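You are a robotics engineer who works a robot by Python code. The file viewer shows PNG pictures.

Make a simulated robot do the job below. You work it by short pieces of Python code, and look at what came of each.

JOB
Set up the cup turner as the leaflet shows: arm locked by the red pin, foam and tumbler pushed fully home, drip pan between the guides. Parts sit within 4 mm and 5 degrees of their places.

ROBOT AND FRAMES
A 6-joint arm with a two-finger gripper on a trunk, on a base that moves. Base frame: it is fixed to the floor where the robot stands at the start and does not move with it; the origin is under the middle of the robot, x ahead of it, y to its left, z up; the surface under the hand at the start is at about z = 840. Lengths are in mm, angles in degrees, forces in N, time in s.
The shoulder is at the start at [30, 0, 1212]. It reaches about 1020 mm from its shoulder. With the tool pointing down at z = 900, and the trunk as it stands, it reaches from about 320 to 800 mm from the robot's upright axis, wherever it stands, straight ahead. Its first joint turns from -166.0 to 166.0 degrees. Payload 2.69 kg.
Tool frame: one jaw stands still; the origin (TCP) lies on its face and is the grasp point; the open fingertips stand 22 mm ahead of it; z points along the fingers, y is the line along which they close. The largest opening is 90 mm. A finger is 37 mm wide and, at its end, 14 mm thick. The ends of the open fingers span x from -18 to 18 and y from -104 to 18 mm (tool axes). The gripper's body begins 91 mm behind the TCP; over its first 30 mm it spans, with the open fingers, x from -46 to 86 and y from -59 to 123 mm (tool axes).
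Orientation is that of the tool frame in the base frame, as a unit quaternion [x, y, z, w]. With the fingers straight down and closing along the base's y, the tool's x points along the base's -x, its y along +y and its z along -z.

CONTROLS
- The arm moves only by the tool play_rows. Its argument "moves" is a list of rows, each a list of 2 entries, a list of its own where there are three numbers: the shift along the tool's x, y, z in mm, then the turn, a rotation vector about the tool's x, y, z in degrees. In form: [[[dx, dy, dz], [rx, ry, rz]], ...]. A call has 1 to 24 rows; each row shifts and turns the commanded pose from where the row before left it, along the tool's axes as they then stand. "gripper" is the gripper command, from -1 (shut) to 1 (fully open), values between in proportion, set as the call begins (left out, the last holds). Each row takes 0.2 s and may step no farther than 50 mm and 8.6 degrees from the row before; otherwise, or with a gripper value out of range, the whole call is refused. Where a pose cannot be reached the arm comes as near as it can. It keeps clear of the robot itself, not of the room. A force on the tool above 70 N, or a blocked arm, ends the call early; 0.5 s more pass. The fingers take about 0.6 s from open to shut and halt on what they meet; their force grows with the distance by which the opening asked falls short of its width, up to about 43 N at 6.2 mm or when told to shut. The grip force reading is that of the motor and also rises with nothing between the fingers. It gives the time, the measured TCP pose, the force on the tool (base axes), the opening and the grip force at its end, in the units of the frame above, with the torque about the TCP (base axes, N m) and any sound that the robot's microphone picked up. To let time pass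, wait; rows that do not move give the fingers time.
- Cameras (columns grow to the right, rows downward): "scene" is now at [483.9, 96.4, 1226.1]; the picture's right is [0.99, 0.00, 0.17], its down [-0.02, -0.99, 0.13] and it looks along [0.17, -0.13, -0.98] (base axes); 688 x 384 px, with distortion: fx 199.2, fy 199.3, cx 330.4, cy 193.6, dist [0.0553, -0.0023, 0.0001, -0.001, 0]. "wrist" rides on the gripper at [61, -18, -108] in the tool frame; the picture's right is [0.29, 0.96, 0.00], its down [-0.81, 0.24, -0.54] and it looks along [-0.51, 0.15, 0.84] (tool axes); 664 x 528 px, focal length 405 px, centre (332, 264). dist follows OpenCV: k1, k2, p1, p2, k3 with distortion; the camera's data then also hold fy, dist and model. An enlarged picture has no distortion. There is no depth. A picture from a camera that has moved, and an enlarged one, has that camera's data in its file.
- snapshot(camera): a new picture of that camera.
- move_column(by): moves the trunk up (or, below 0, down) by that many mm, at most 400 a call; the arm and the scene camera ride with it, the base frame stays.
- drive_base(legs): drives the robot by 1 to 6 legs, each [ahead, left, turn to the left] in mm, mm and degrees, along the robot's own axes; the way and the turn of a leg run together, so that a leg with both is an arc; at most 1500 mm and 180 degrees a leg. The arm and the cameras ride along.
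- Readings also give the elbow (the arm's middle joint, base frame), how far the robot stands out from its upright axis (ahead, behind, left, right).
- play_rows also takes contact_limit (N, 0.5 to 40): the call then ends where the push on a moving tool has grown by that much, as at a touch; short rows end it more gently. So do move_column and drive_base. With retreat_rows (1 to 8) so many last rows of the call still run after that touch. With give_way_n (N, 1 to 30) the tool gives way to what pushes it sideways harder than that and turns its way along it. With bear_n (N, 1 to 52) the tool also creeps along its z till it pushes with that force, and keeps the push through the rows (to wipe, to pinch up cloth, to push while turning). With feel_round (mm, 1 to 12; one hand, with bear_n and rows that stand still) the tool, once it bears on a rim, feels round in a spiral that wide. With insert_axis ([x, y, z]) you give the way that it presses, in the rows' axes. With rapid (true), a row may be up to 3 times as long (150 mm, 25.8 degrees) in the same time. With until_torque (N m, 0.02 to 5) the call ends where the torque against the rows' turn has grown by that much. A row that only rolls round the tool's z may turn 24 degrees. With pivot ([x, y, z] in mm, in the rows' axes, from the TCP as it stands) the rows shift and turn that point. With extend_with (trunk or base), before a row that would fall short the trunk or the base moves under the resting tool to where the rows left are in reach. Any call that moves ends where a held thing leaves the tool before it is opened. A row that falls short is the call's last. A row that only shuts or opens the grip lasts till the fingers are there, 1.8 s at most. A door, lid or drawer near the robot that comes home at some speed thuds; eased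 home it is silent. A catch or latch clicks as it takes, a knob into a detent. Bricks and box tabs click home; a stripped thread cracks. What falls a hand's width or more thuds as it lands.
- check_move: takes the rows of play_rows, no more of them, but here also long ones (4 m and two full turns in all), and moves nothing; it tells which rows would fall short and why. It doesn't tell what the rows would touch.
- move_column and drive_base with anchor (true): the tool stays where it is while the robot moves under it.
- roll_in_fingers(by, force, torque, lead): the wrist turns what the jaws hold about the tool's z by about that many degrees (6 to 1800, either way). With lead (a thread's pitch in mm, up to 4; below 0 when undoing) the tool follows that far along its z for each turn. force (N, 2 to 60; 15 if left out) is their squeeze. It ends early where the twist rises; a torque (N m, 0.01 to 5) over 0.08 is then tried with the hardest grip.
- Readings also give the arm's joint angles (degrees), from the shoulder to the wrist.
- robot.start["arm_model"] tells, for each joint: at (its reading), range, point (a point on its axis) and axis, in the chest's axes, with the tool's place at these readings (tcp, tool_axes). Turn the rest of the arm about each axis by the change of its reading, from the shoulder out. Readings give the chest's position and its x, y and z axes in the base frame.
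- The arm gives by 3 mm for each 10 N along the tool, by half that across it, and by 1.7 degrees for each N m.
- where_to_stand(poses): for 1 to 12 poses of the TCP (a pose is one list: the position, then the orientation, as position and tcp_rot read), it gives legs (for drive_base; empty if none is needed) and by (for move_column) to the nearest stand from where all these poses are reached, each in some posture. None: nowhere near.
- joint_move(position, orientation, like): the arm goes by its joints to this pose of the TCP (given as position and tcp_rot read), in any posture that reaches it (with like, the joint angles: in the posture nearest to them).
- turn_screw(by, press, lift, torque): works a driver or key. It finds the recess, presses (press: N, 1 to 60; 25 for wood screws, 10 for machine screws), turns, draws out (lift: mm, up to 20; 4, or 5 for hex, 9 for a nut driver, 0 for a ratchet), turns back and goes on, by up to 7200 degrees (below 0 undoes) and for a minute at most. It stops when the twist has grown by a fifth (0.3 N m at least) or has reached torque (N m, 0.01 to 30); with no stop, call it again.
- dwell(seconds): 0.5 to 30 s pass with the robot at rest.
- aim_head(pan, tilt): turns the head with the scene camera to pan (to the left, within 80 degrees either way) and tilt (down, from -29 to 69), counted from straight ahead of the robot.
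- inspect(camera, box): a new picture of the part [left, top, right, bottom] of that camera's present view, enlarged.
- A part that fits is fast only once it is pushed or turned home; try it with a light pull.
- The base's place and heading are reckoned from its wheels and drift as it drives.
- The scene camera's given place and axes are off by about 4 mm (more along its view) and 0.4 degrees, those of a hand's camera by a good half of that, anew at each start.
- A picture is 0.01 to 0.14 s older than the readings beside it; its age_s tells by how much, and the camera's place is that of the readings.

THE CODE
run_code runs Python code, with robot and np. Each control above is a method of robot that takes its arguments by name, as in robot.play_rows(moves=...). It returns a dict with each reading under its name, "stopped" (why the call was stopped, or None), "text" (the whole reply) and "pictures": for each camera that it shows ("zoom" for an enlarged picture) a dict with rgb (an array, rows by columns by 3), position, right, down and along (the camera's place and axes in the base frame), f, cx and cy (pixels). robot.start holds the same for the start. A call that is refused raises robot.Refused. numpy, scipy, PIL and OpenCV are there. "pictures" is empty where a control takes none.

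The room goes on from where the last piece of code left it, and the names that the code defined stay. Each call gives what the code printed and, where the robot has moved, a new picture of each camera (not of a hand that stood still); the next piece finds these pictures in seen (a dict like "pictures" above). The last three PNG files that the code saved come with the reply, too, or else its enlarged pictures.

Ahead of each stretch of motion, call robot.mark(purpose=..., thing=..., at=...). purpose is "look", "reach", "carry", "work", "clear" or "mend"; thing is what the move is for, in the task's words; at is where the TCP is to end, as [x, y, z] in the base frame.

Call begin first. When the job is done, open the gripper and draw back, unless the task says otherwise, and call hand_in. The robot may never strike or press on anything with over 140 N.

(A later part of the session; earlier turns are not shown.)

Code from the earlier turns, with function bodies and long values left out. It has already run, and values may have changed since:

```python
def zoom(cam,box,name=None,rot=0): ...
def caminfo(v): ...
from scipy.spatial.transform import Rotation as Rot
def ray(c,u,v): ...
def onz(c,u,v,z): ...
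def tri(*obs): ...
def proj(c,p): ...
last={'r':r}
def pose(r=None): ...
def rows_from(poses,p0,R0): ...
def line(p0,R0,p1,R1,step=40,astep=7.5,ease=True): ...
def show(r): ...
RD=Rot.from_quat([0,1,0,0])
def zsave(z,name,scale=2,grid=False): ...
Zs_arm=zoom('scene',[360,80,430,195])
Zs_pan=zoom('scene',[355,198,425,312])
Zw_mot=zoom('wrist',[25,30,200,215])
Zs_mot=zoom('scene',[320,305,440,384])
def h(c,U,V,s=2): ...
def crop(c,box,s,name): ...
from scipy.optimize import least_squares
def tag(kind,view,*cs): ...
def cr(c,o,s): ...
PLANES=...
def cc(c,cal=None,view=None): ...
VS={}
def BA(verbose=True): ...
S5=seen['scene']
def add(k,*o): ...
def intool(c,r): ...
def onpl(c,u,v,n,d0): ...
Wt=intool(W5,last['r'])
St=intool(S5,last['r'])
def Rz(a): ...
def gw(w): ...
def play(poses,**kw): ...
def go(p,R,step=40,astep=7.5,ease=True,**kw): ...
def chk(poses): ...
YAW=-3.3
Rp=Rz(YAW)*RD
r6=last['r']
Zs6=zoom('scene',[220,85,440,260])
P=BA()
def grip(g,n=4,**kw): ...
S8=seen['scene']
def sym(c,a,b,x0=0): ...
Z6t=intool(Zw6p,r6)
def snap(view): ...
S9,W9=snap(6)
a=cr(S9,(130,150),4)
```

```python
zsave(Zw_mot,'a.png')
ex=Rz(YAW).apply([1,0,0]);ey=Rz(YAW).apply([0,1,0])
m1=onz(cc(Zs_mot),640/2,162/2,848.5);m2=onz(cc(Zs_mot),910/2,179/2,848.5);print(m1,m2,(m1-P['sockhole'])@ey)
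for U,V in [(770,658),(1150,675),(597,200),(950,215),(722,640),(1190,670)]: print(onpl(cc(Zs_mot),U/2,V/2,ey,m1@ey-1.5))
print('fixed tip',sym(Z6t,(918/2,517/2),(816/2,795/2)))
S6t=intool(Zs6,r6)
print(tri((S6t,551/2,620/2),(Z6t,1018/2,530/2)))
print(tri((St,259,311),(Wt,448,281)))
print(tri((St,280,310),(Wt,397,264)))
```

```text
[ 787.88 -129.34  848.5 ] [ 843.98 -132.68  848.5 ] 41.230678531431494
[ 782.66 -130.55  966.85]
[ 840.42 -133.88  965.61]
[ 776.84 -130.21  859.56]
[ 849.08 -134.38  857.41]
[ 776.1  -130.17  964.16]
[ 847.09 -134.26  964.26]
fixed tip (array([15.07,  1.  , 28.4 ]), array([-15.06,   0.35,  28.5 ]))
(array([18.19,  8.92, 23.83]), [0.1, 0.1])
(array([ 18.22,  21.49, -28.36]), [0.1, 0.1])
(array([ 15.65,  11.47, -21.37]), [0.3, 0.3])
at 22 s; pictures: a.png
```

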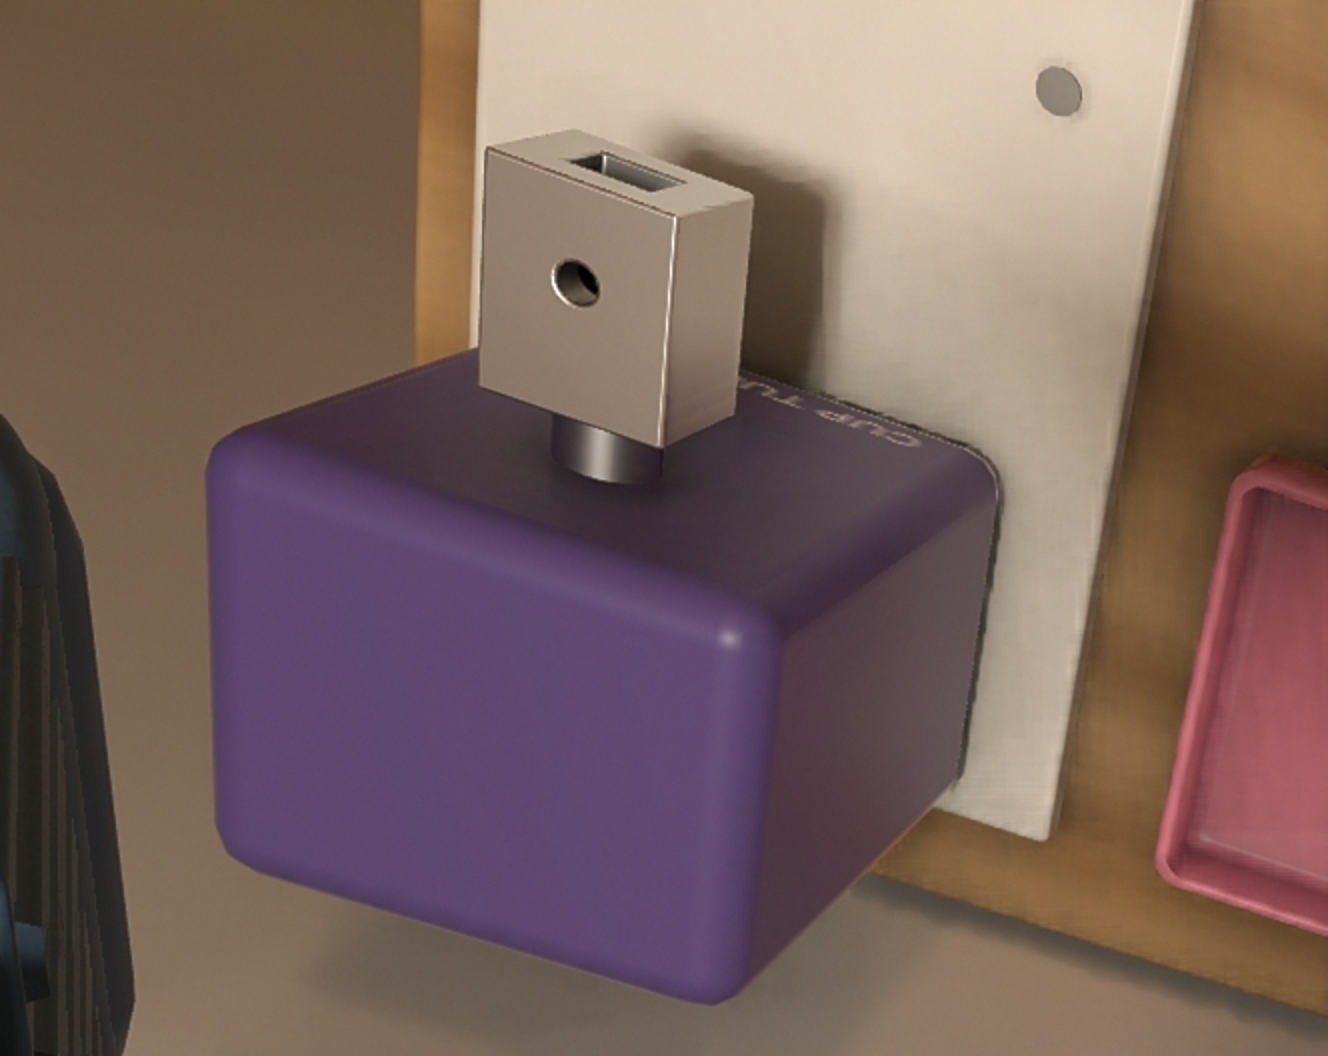

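```python
Rc=Rz(YAW+35)*RD
tyc=Rc.apply([0,1,0])
apex=np.array([813.5,-56.5,0])
tgt=apex-ex*14.7+ey*10.3+tyc*4
robot.mark(purpose='mend',thing='drip pan',at=[tgt[0],tgt[1],867])
p0,R0=pose()
p1=p0+[0,-4,14]
path=[(p1,R0)]+line(p1,R0,tgt+[0,0,903],Rc,step=35,astep=7.5)
r=play(path,gripper=gw(34))
S10,W10=snap(7);r10=last['r']
```

```text
stop None | t 24.2 pos [797.8, -42.0, 903.3] q [-0.271, 0.962, 0.003, 0.001] F [-0.5, -0.1, 0.1] M [0.02, 0.0, -0.01] w 34.2 gf 0.0 
   J [13.3, 64.3, 0.0, 65.1, 0.4, 50.4, -45.1] trunk [-281.0, 259.0] base [82.1, 118.2, -0.2]
   >> joints allow a turn about the tool's z of: [210.0, -120.0]
at 24 s; pictures: scene, wrist
```

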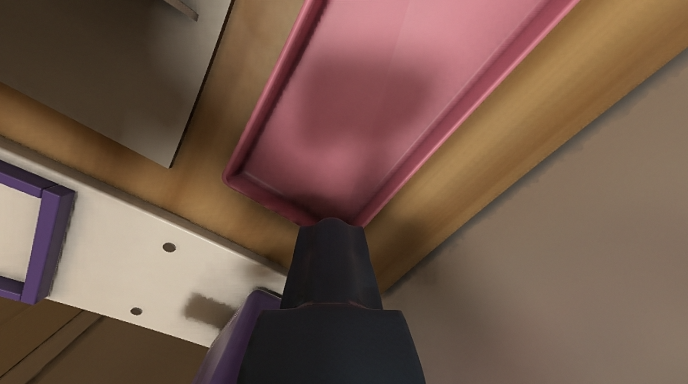

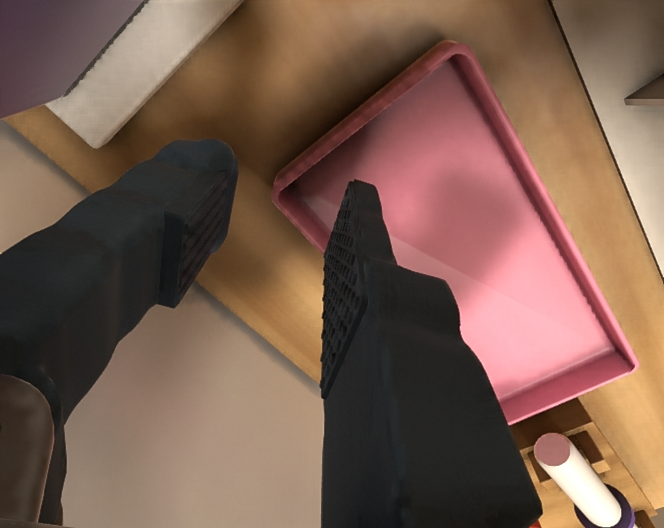

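```python
Zs10=zoom('scene',[0,140,250,340]);zsave(Zs10,'a.png');tag('s',7,Zs10)
zsave(W10,'b.png')
```

```text
1.97 times; it has an f, cx and cy of its own (382, 688, 3)
at 24 s; pictures: a.png, b.png
```

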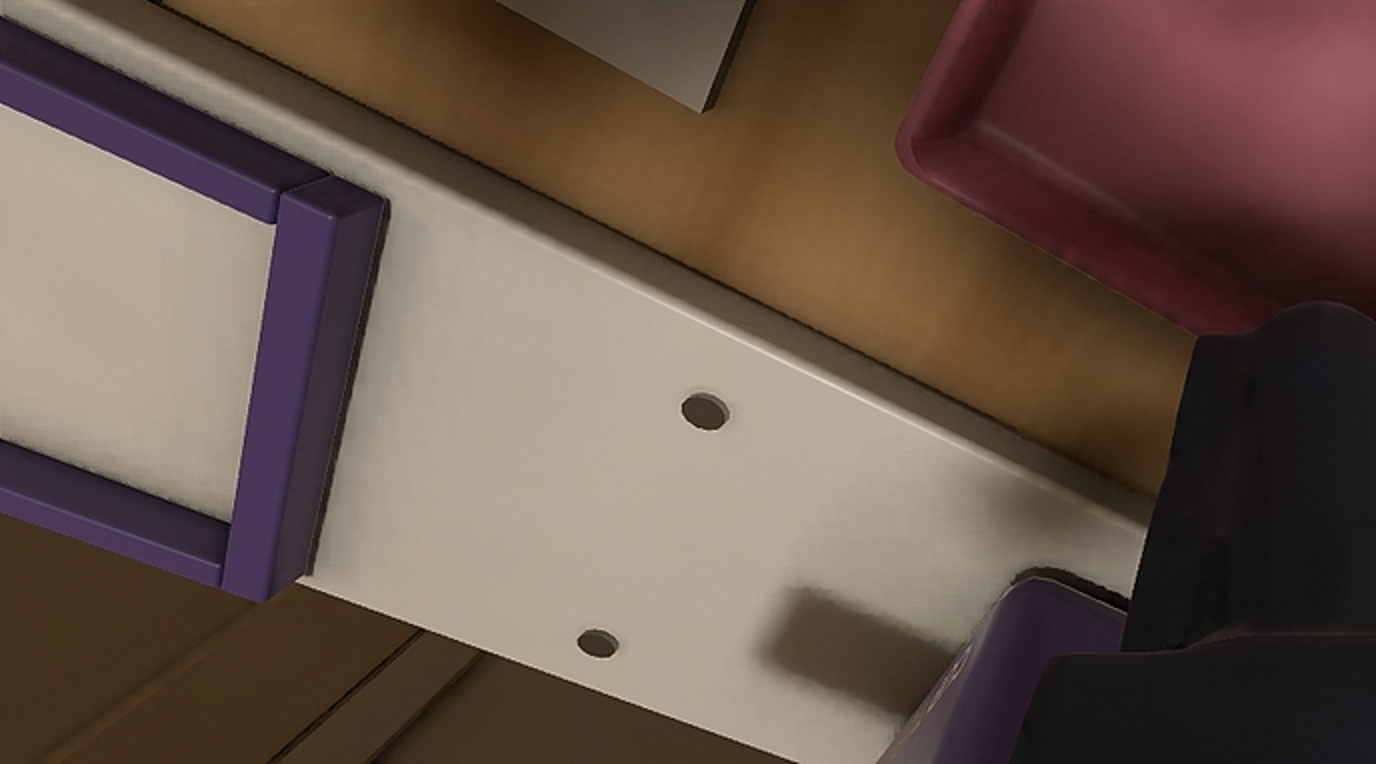

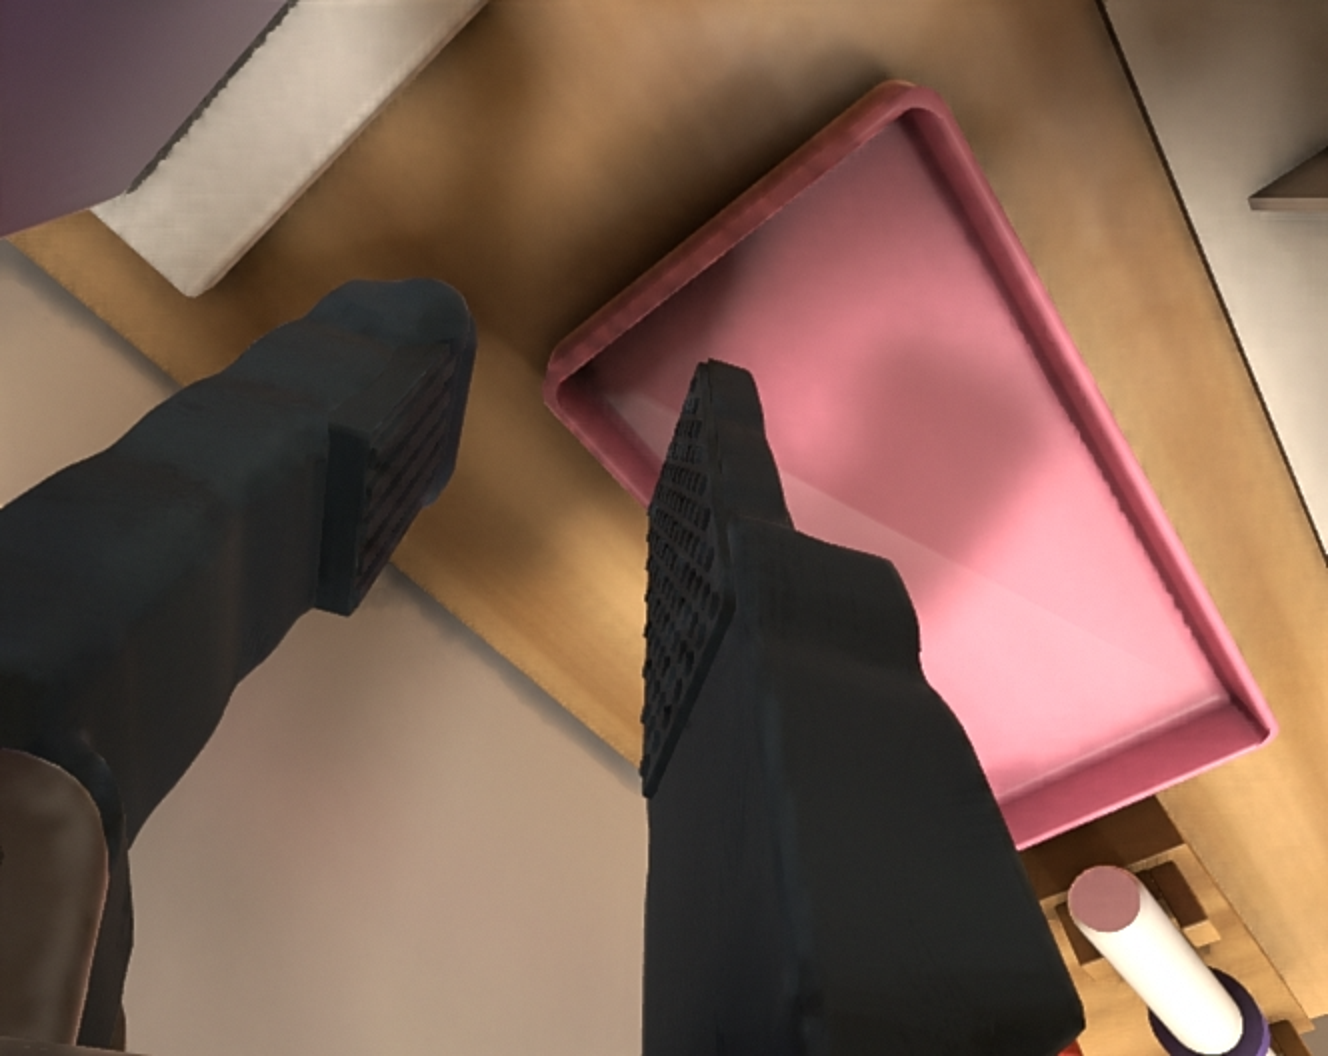

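```python
add('scrL',h(Zs10,704,412));add('scrR',h(Zs10,597,644));add('gEoL',h(Zs10,333,217));add('gEoR',h(Zs10,266,603));add('gEiL',h(Zs10,275,225));add('gEiR',h(Zs10,224,568))
add('pan2A',h(Zs10,908,158),h(W10,924,101));add('cr1',h(W10,1186,843));add('cr1b',h(W10,1156,795));PLANES['pan'].append('pan2A')
VS[7]=[.8,.8,.8,.1,.1,.1]
P=BA(False)
for k in ['scrL','scrR','gEiL','gEiR','gLi','gRo','sockhole','pan2A','cr1b','pintop','armhole']: print(k,P[k])
p,R=pose();zr=858.5
for n,(U,V) in dict(innerB=(558,386),outerB=(543,390),endin1=(620,337),endin2=(700,274),endin3=(880,130),sideout1=(560,420),sideout2=(646,511),C=(1275,738),A=(928,92)).items():
    q=onz(cc(W10),U/2,V/2,zr);print(n,q,R.inv().apply(q-p))
```

```text
cost 82.66171499081526 {'s': array([-0.61,  1.84, 11.03, -0.24, -0.29, -0.05,  0.3 ]), 'w': array([-0.97, -3.13,  3.1 , -0.13,  0.11,  0.08,  0.23])} {0: array([ 1.31, -3.12, -0.51, -0.01, -0.05, -0.22]), 1: array([ 1.07, -3.58,  0.04,  0.02,  0.02, -0.12]), 2: array([ 0.14,  0.3 , -0.01, -0.01,  0.02,  0.03]), 3: array([-0.14, -0.15, -0.13,  0.01,  0.02, -0.03]), 7: array([-0.24,  0.44,  0.63, -0.02,  0.03,  0.04])} sd [1.23 0.89 0.84 0.11 0.08 0.06 0.17 0.97 1.2  0.91 0.08 0.09 0.08 0.17]
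scrL [ 712.71 -126.85  847.5 ]
scrR [ 708.02 -206.36  847.33]
gEiL [ 648.68 -116.59  854.18]
gEiR [ 643.19 -209.18  854.08]
gLi [ 445.3  -104.44  854.61]
gRo [ 439.34 -204.05  854.45]
sockhole [ 745.36 -169.16  937.88]
pan2A [730.9  -51.28 857.17]
cr1b [777.31 170.29 838.4 ]
pintop [855.23 234.73 873.14]
armhole [811.08 326.82 884.25]
innerB [811.54 -56.63 858.5 ] [ -3.92 -19.88  44.71]
outerB [814.34 -58.01 858.5 ] [ -5.6  -22.52  44.7 ]
endin1 [795.62 -55.74 858.5 ] [  9.19 -10.81  44.71]
endin2 [776.61 -54.65 858.5 ] [24.84  0.04 44.71]
endin3 [738.85 -52.77 858.5 ] [56.06 21.34 44.71]
sideout1 [816.49 -51.23 858.5 ] [-10.96 -17.87  44.75]
sideout2 [818.08 -23.78 858.5 ] [-26.65   4.72  44.92]
C [741.82 139.04 858.5 ] [-46.59 183.41  45.93]
A [729.89 -52.28 858.5 ] [63.45 26.45 44.71]
at 24 s; pictures: none, as the robot has not moved
```

```python
p,R=pose()
t=p+R.apply([1,1,0])
r=play([(np.array([t[0],t[1],889]),Rc),(np.array([t[0],t[1],867.3]),Rc)],contact_limit=4)
if not r['stopped']: r=grip(-1,4)
```

```text
stop None | t 26.2 pos [796.3, -42.6, 865.9] q [-0.271, 0.963, 0.0, 0.001] F [1.1, -0.5, -0.9] M [-0.01, -0.03, -0.02] w 34.2 gf 0.1 
   J [13.3, 67.8, 0.0, 64.1, -0.1, 47.7, -44.8] trunk [-281.0, 259.0] base [82.1, 118.2, -0.2]
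   >> joints allow a turn about the tool's z of: [210.0, -120.0]
stop None | t 27.6 pos [796.1, -42.2, 866.0] q [-0.271, 0.963, 0.001, 0.0] F [1.0, 0.9, 2.1] M [0.18, 0.13, -0.33] w 13.4 gf 43.5 
   J [13.4, 67.9, 0.0, 63.7, 0.3, 48.3, -45.1] trunk [-281.0, 259.0] base [82.1, 118.2, -0.2]
   >> mean force: [0.77, 0.36, 1.08]
   >> joints allow a turn about the tool's z of: [210.0, -120.0]
at 28 s; pictures: scene, wrist
```

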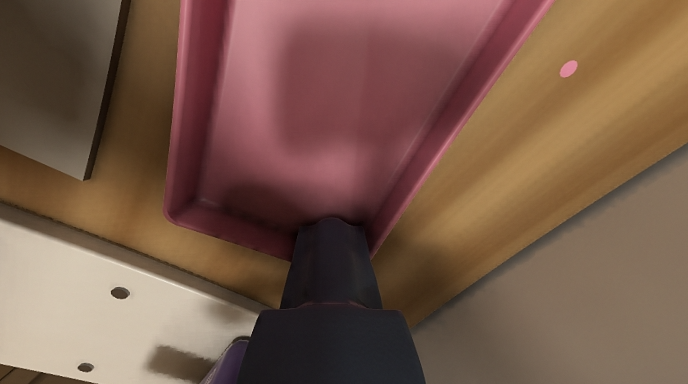

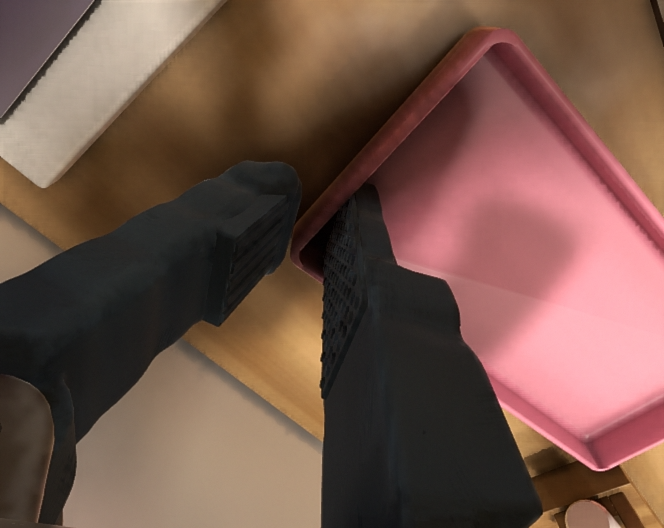

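```python
S11,W11=snap(8);r11=last['r']
zsave(S11,'a.png');zsave(W11,'b.png')
```

```text
at 28 s; pictures: a.png, b.png
```

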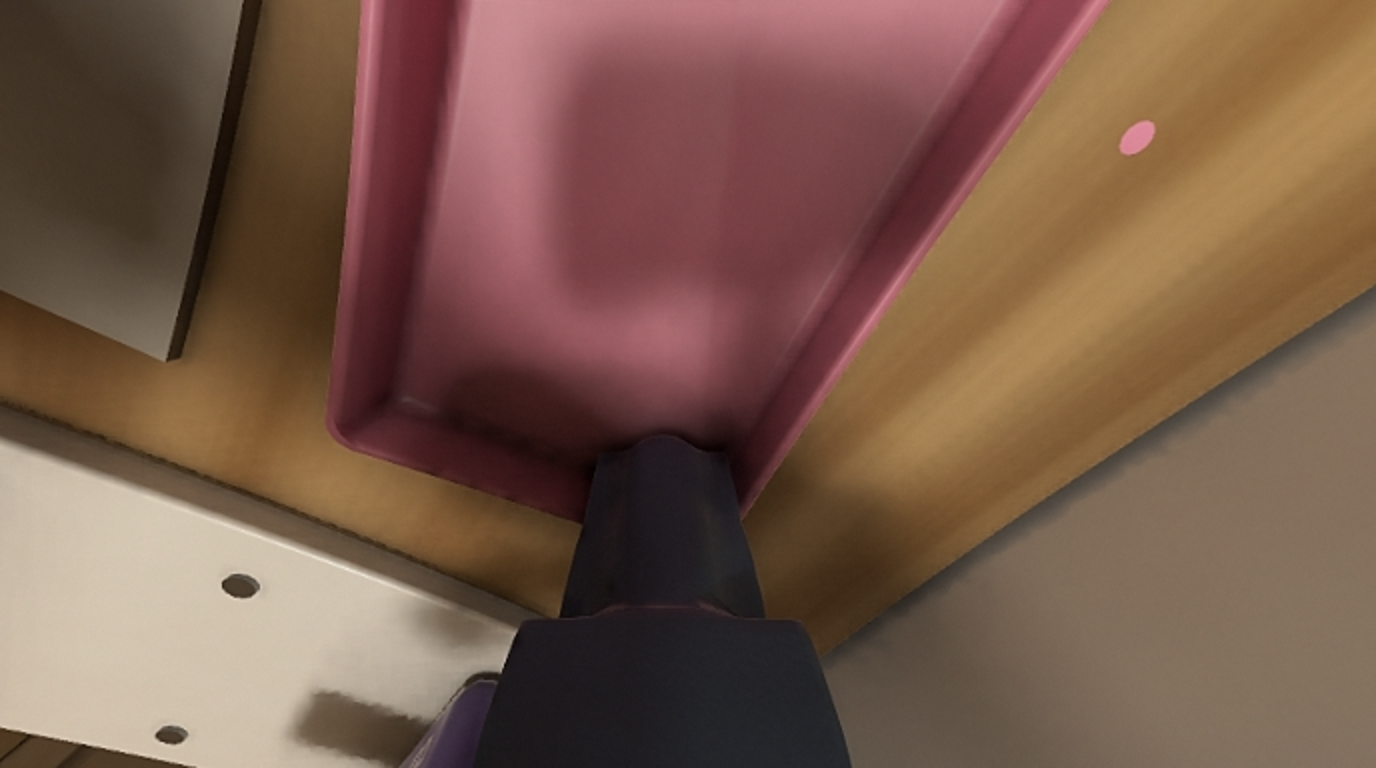

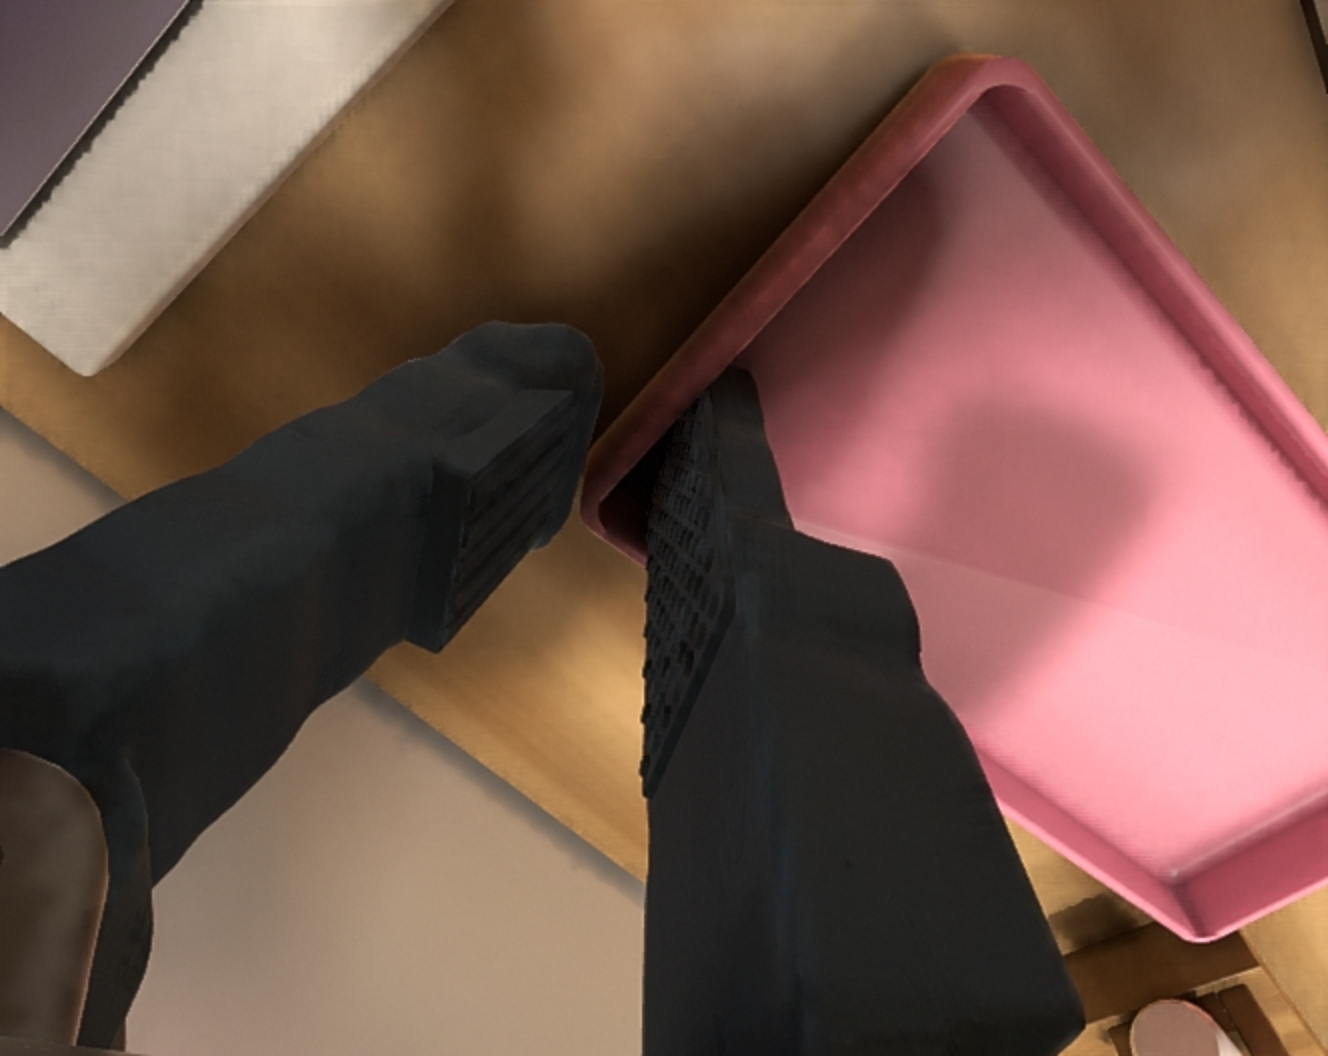

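```python
p,R=pose();zr=858.5
for n,(U,V) in dict(innerB=(598,508),outerB=(581,515),endin1=(640,462),endin2=(745,347),endin3=(960,115),sideout1=(605,540),sideout2=(643,566),sideout3=(1000,812),D=(1200,942),A=(1010,62),left=(1326,432)).items():
    q=onz(cc(W11),U/2,V/2,zr);print(n,q,R.inv().apply(q-p))
print(tri((cc(W11),1003/2,72/2),(cc(S11),338/2,436/2)))
for n,(U,V) in dict(l1=(360,2),l2=(327,400),r1=(1108,2),r2=(748,515),e1=(365,455),e2=(580,522)).items():
    q=onz(cc(S11),U/2,V/2,zr);print(n,q,R.inv().apply(q-p))
print('foot',onz(cc(S11),183/2,356/2,838.5),onz(cc(S11),262/2,2/2,838.5),'dot',onz(cc(S11),1137/2,137/2,838.5))
```

```text
innerB [806.26 -47.63 858.5 ] [-5.84 -9.94  7.48]
outerB [809.26 -48.53 858.5 ] [ -7.92 -12.28   7.48]
endin1 [795.46 -49.24 858.5 ] [ 4.22 -5.69  7.49]
endin2 [771.43 -52.84 858.5 ] [26.61  3.77  7.49]
endin3 [732.52 -58.36 858.5 ] [62.69 19.35  7.5 ]
sideout1 [809.76 -42.38 858.5 ] [-11.56  -7.29   7.49]
sideout2 [808.66 -34.22 858.5 ] [-14.87   0.24   7.51]
sideout3 [795.71  64.51 858.5 ] [-55.32  91.23   7.71]
D [783.68 142.27 858.5 ] [-85.61 163.86   7.86]
A [724.99 -59.35 858.5 ] [69.62 22.44  7.51]
left [713.1   18.15 858.5 ] [39.35 94.76  7.66]
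(array([725.83, -58.18, 855.47]), [0.4, 0.4])
l1 [715.86  13.23 858.5 ] [39.56 89.13  7.65]
l2 [724.07 -47.99 858.5 ] [64.48 32.61  7.53]
r1 [796.41  61.17 858.5 ] [-54.17  88.03   7.7 ]
r2 [809.23 -29.52 858.5 ] [-17.82   3.96   7.52]
e1 [733.19 -57.01 858.5 ] [61.4  20.16  7.51]
e2 [778.23 -50.94 858.5 ] [19.81  1.85  7.49]
foot [685.41 -70.32 838.5 ] [690.42   4.18 838.5 ] dot [828.37  66.12 838.5 ]
at 28 s; pictures: none, as the robot has not moved
```

```python
robot.mark(purpose='carry',thing='drip pan',at=[455,-180,876])
p,R=pose()
r=play([(p+[1,-1,3],R),(p+[3,-2,8],R),(p+[5,-3,14],R),(p+[5,-3,14],R),(p+[5,-3,14],R)])
S12,W12=snap(9);r12=last['r']
zsave(S12,'a.png');zsave(W12,'b.png')
```

```text
stop stopped in row 5: the held thing left the tool; the commanded pose is now the measured one | t 28.9 pos [801.7, -45.5, 879.4] q [-0.274, 0.962, -0.001, 0.0] F [-0.3, -1.8, 0.3] M [0.03, 0.03, -0.03] w 0.0 gf 33.1 
   J [13.4, 67.2, 0.0, 62.9, 0.0, 49.6, -45.4] trunk [-281.0, 259.0] base [82.1, 118.2, -0.2]
   >> mean force: [0.47, 0.16, 0.28]
   >> joints allow a turn about the tool's z of: [210.0, -120.0]
   >> heard: thud
   >> stopped in row 5: the held thing left the tool; the commanded pose is now the measured one
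at 29 s; pictures: scene, wrist, a.png, b.png
```

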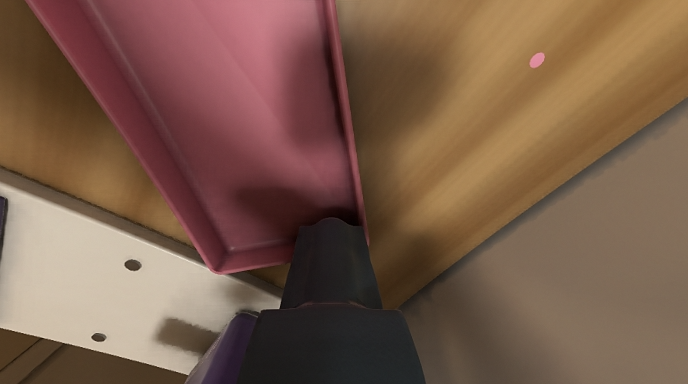

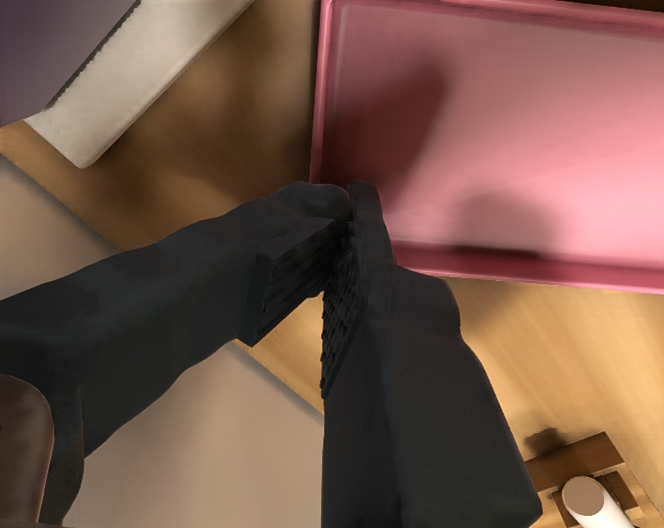

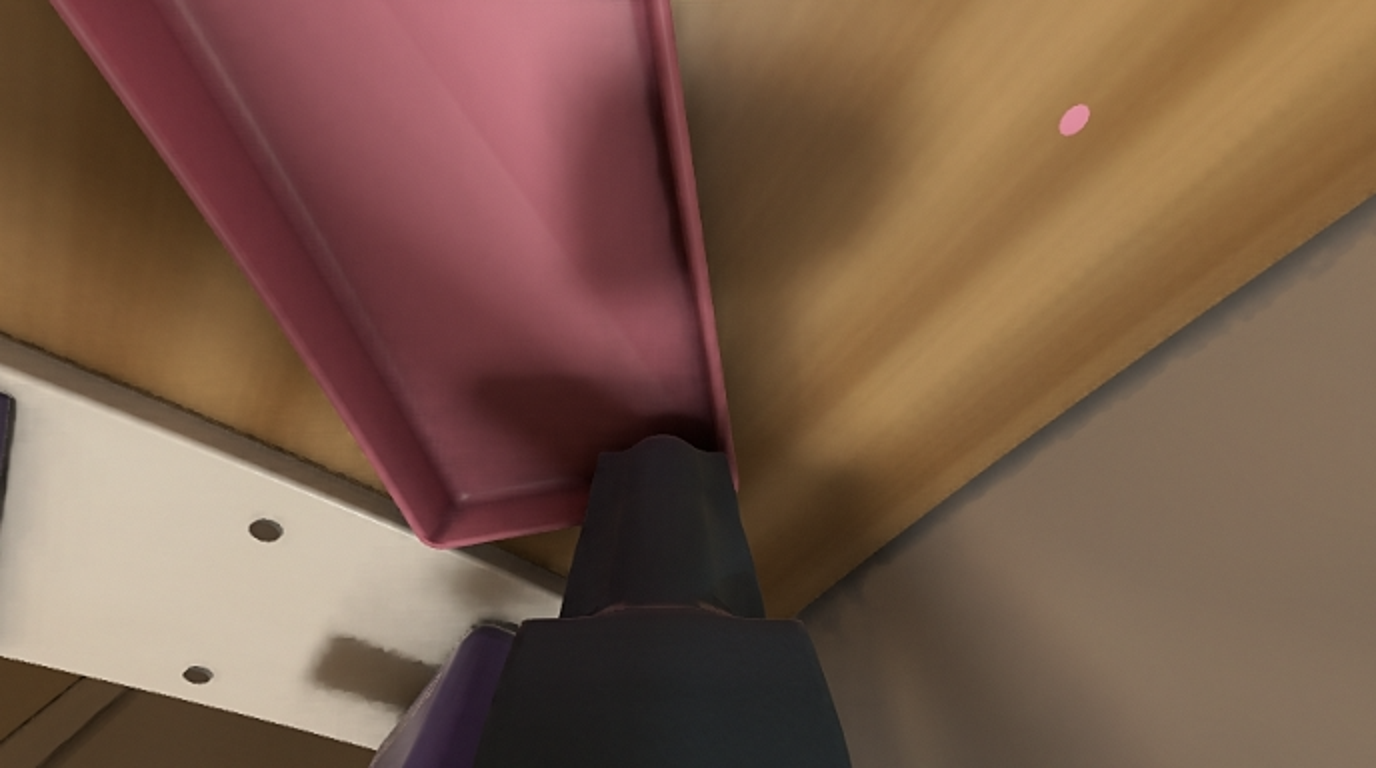

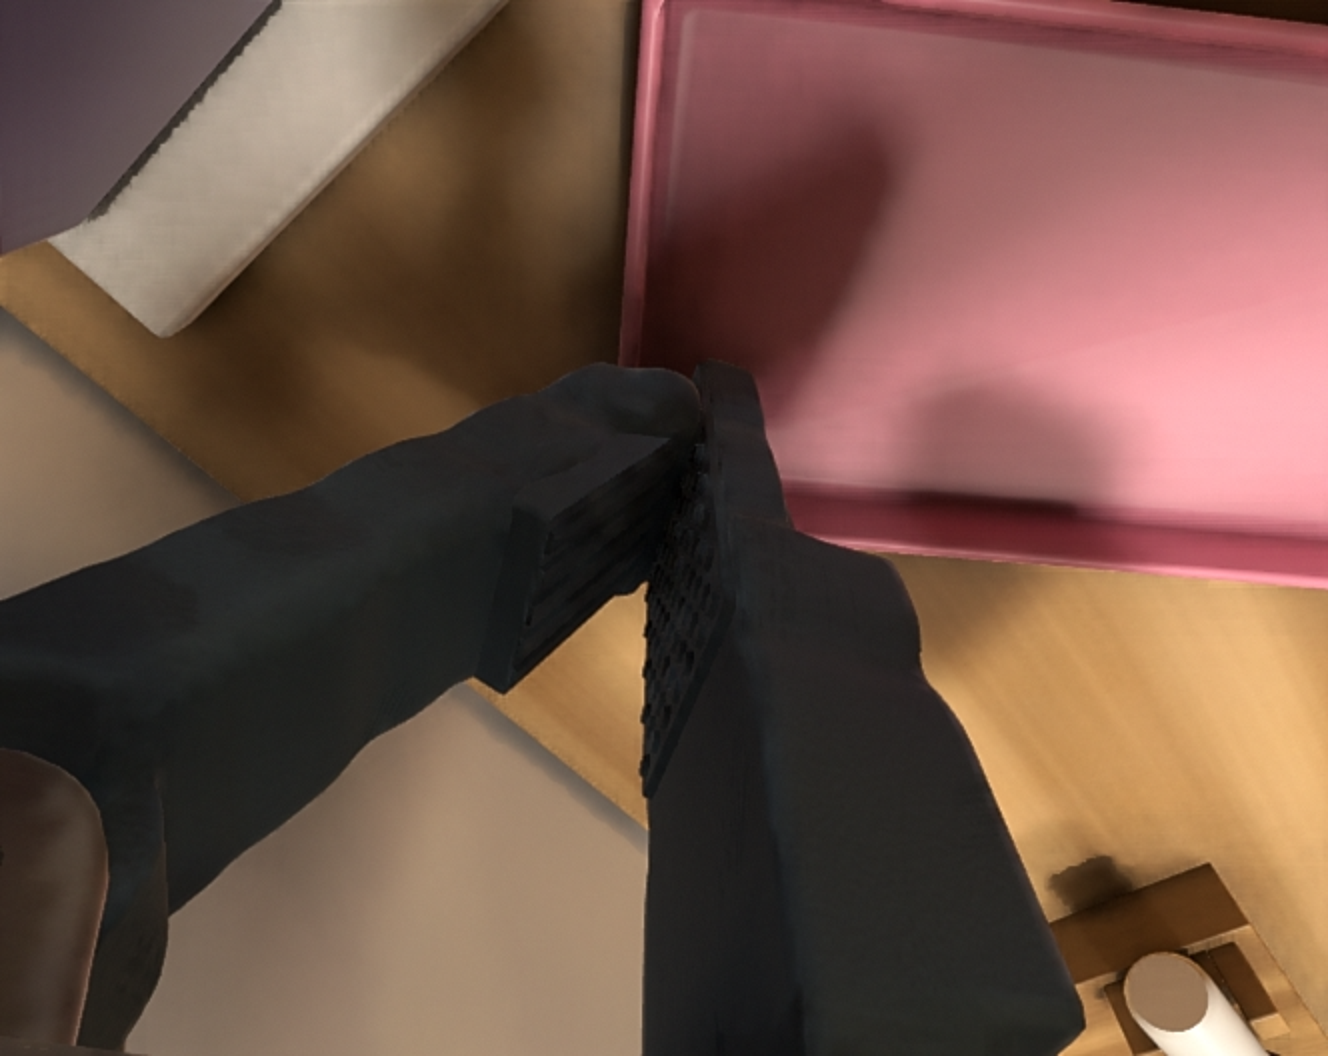

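```python
S13,W13=snap(9)
zsave(S13,'a.png');zsave(W13,'b.png')
```

```text
at 30 s; pictures: a.png, b.png
```

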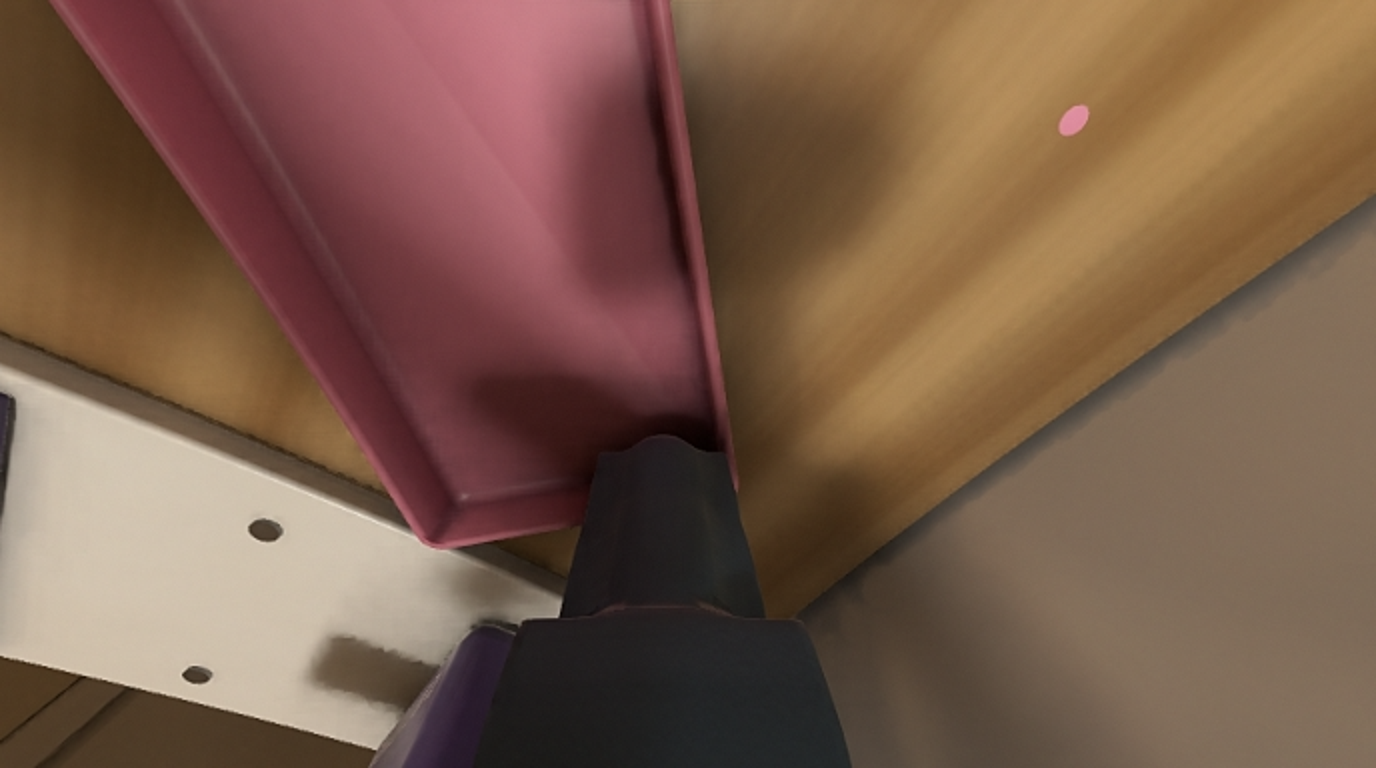

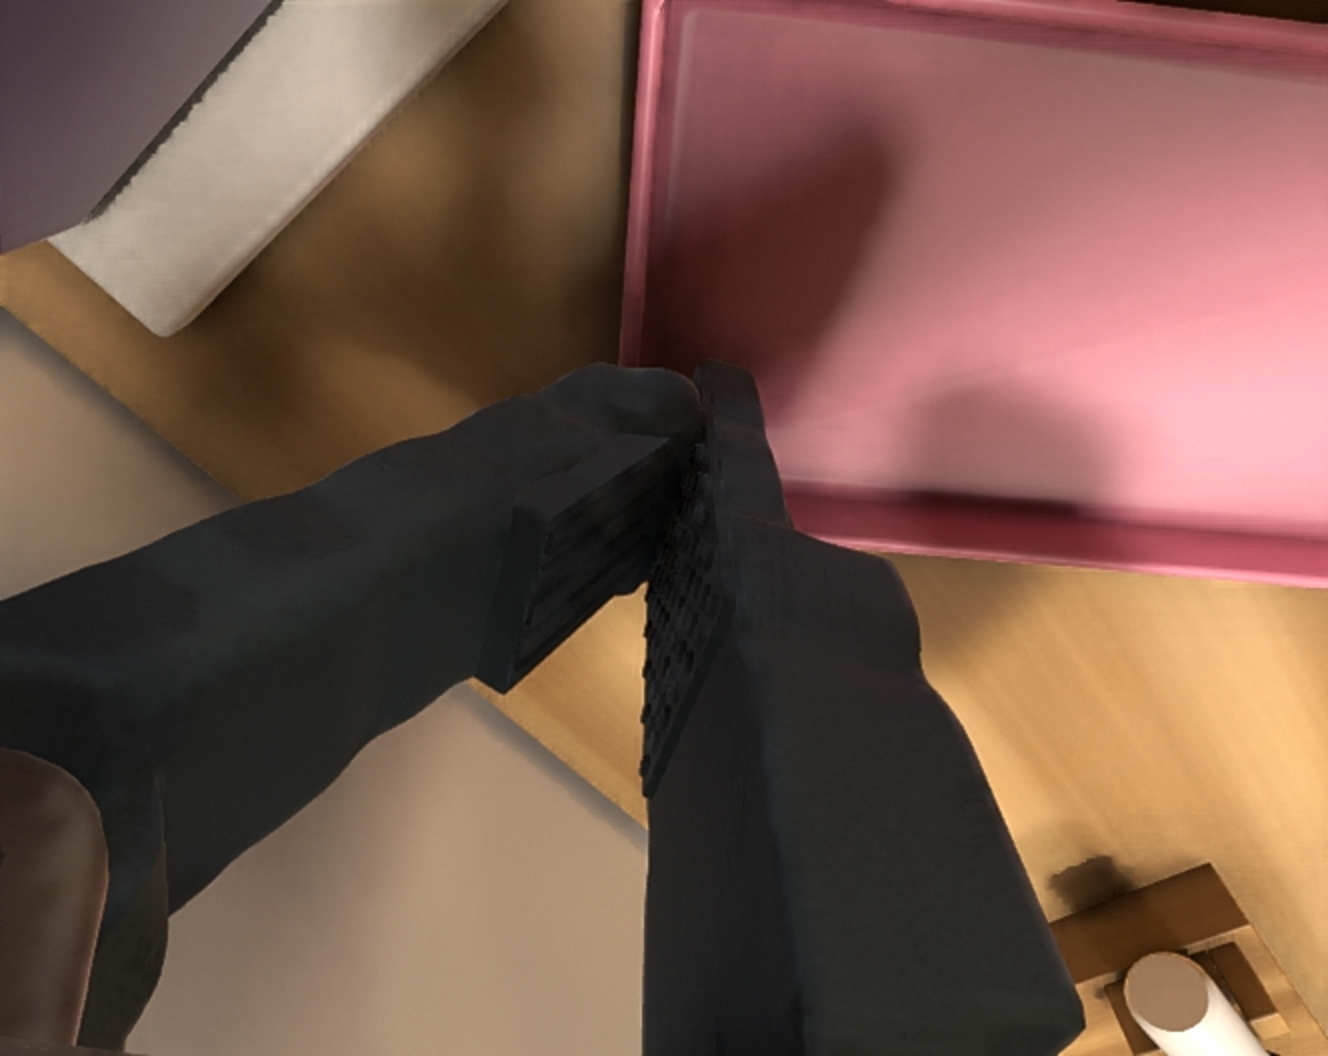

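```python
def fitlines(obs,x0,extra=None,verbose=True):
    rays=[(ray(c,u,v),np.array(a,float),np.array(d,float),rad) for (c,u,v),a,d,rad in obs]
    def res(x):
        R=Rot.from_euler('ZYX',x[3:6],degrees=True);out=[]
        for (o,dr),a,d,rad in rays:
            n=np.cross(dr,R.apply(d));n/=np.linalg.norm(n);e=(R.apply(a)+x[:3]-o)@n
            out.append(abs(e)-rad if rad else e)
        if extra: out+=list(extra(x))
        return np.array(out)
    s=least_squares(res,x0)
    if verbose: print('fit',s.x,'res',s.fun)
    return s.x
HW,HL,HH=44,100,19
eR=([HW,0,HH],[0,1,0],0);eL=([-HW,0,HH],[0,1,0],0);eN=([0,-HL,HH],[1,0,0],0);eF=([0,HL,HH],[1,0,0],0)
s_,w_=cc(S13),cc(W13)
obs=[(h(s_,*q),*eL) for q in [(51,3),(232,271),(416,536)]]+[(h(s_,*q),*eR) for q in [(671,3),(704,250),(738,480)]]+[(h(s_,*q),*eN) for q in [(445,548),(582,525)]]
obs+=[(h(w_,*q),*eN) for q in [(641,20),(630,190),(619,360)]]+[(h(w_,*q),*eR) for q in [(860,551),(1100,570),(1326,589)]]+[(h(w_,*q),*eL) for q in [(1125,2),(1326,25)]]
xp=fitlines(obs,[715,-10,843,40,0,0])
Rq=Rot.from_euler('ZYX',xp[3:],degrees=True)
for n,q in dict(A=[-43,-99,0],B=[43,-99,0],C=[-43,99,0],D=[43,99,0]).items(): print(n,Rq.apply(q)+xp[:3],Rq.apply(np.add(q,[0,0,20]))+xp[:3])
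print('strut tip',tri((cc(Zs_pan),266/2,355/2),(cc(S8),130+245/4,150+668/4),(cc(W10),1250/2,203/2)))
print('strut line',onpl(cc(Zs_pan),26/2,562/2,ey,np.array([690,14,0])@ey),onpl(cc(S5),229,245,ey,np.array([690,14,0])@ey))
print('leaf top',[onz(cc(S5),u,v,1102) for u,v in [(176,0),(237,326)]])
```

```text
fit [720.08   2.58 839.79  43.32   0.18   1.48] res [-0.64  0.9   0.54 -0.5  -0.32 -0.38  0.66  0.62 -0.36 -0.31 -0.26 -0.56
  0.    0.33  0.43  0.4 ]
A [756.69 -98.93 837.37] [757.09 -99.27 857.36]
B [819.26 -39.93 837.1 ] [819.66 -40.27 857.09]
C [620.91  45.08 842.49] [621.31  44.75 862.48]
D [683.48 104.09 842.22] [683.88 103.75 862.21]
strut tip (array([689.22,  12.31, 839.09]), [0.8, 0.6, 0.5])
strut line [643.61  16.67 999.7 ] [ 628.88   17.52 1036.98]
leaf top [array([ 682.46,  269.26, 1102.  ]), array([ 654.28,  -64.69, 1102.  ])]
at 30 s; pictures: none, as the robot has not moved
```

```python
robot.mark(purpose='look',thing='leaflet and drip pan',at=list(pose()[0]))
r=robot.aim_head(pan=25,tilt=8);last['r']=r;show(r)
S14,W14=snap(10)
zsave(S14,'a.png')
```

```text
stop None | t 31.7 pos [801.7, -45.4, 879.4] q [-0.276, 0.961, -0.001, 0.0] F [0.2, -0.4, 0.5] M [-0.04, -0.04, 0.0] w 0.0 gf 33.5 
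   J [13.4, 67.2, 0.0, 62.9, 0.0, 49.6, -45.4] trunk [-281.0, 259.0] base [82.1, 118.2, -0.2]
at 32 s; pictures: scene, wrist, a.png
```

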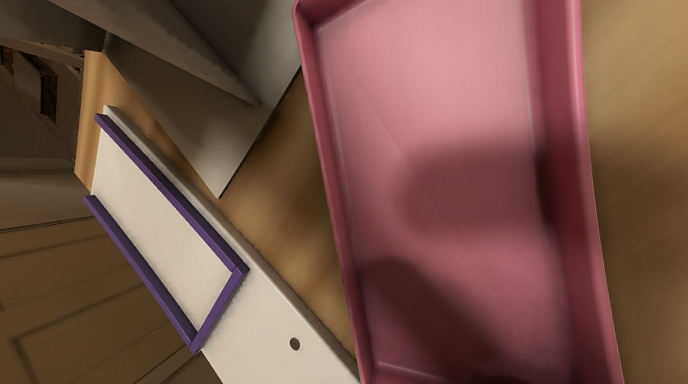

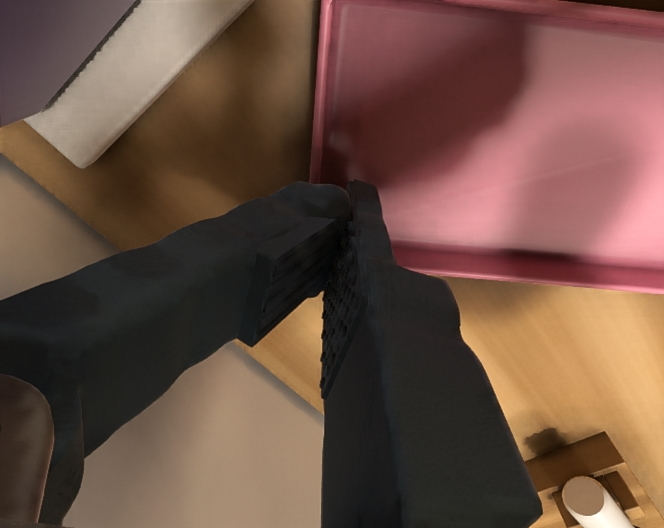

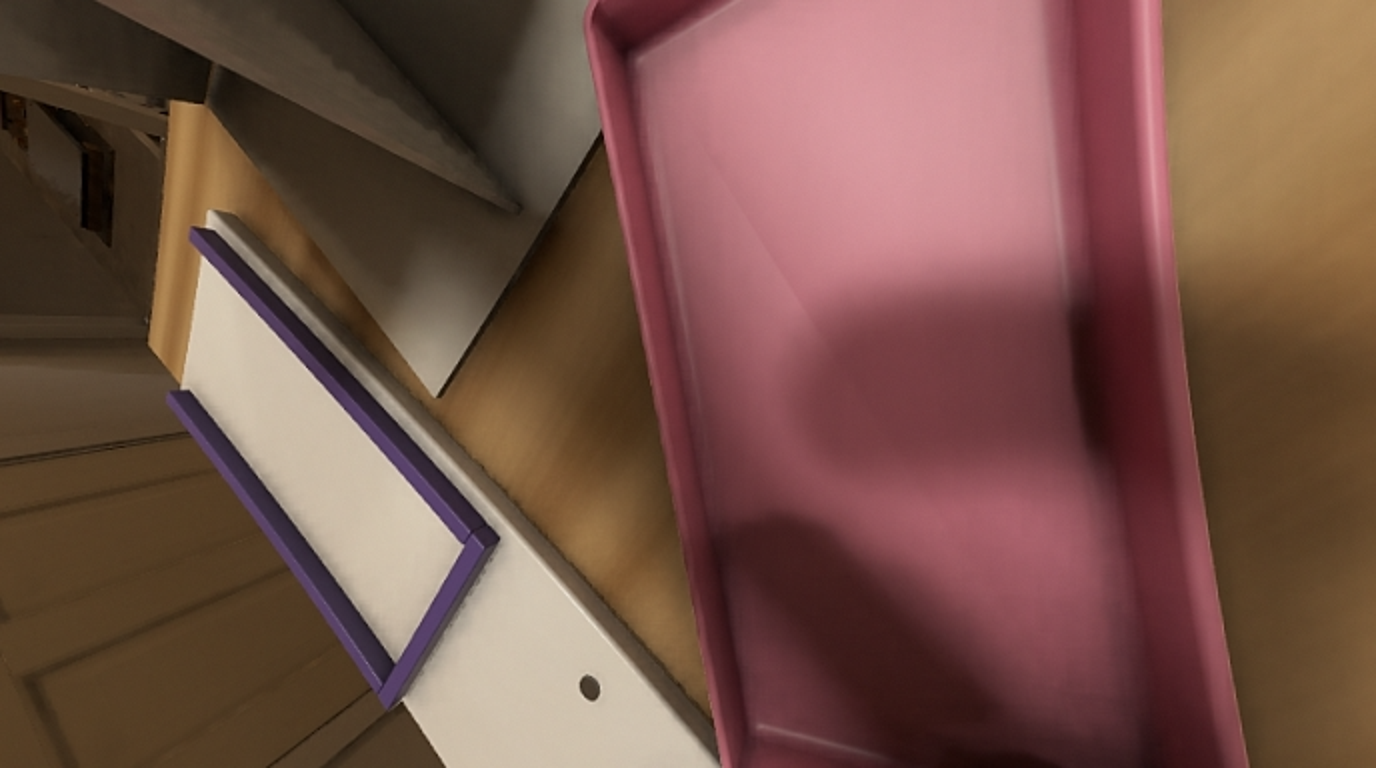

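```python
s_=cc(S14)
for n,(U,V,z) in dict(corner=(441,398,838.5),edge=(602,143,838.5),edge2=(520,282,838.5),front=(207,106,839),strut=(520,211,842),gEoL=(486,545,854.5),scrL=(590,688,847.5),plL=(208,211,847),tFR=(150,345,838.5),panC=(588,12,858)).items(): print(n,onz(s_,U/2,V/2,z))
print('orig foot corners',onz(cc(Zs_pan),282/2,621/2,842),onz(cc(Zs_arm),337/2,113/2,842),onz(cc(Zs10),712/2,108/2,838.5))
print(P['gEoL'],P['scrL'],P['plL'],P['tFR'],P['leafBR'],P['foamtop'],P['tumbtop'])
```

```text
corner [596.71 -89.58 838.5 ]
edge [621.28  23.02 838.5 ]
edge2 [611.61 -27.97 838.5 ]
front [408.6  -51.69 839.  ]
strut [604.55  -6.72 842.  ]
gEoL [ 655.1  -108.18  854.5 ]
scrL [ 711.25 -126.75  847.5 ]
plL [437.75 -91.5  847.  ]
tFR [ 367.32 -214.13  838.5 ]
panC [620.2   43.39 858.  ]
orig foot corners [694.16 -71.1  842.  ] [721.6  343.24 842.  ] [694.7  -71.59 838.5 ]
[ 656.91 -109.57  854.66] [ 712.71 -126.85  847.5 ] [436.36 -90.71 846.74] [ 360.46 -218.7   837.37] [502.88 -59.55 843.01] [428.65 -16.27 911.87] [ 446.45  191.26 1010.33]
at 32 s; pictures: none, as the robot has not moved
```

```python
robot.mark(purpose='look',thing='foam, tumbler and leaflet',at=[700,-20,1200])
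p0,R0=pose()
p1=p0+[0,0,60]
path=[(p0+[0,0,20],R0),(p1,R0)]+line(p1,R0,[700,-20,1200],Rz(10)*RD,step=45)[0:]
r=play(path,gripper=gw(30))
S15,W15=snap(11);r15=last['r']
zsave(S15,'a.png')
```

```text
stop None | t 34.2 pos [700.5, -20.2, 1200.7] q [-0.086, 0.996, -0.001, 0.0] F [0.2, 0.7, 0.1] M [0.01, 0.01, -0.01] w 29.7 gf 0.0 
   J [13.3, 29.7, 0.0, 82.4, -0.1, 67.7, -23.1] trunk [-281.0, 259.0] base [82.1, 118.2, -0.2]
   >> joints allow a turn about the tool's z of: [190.0, -150.0]
at 34 s; pictures: scene, wrist, a.png
```

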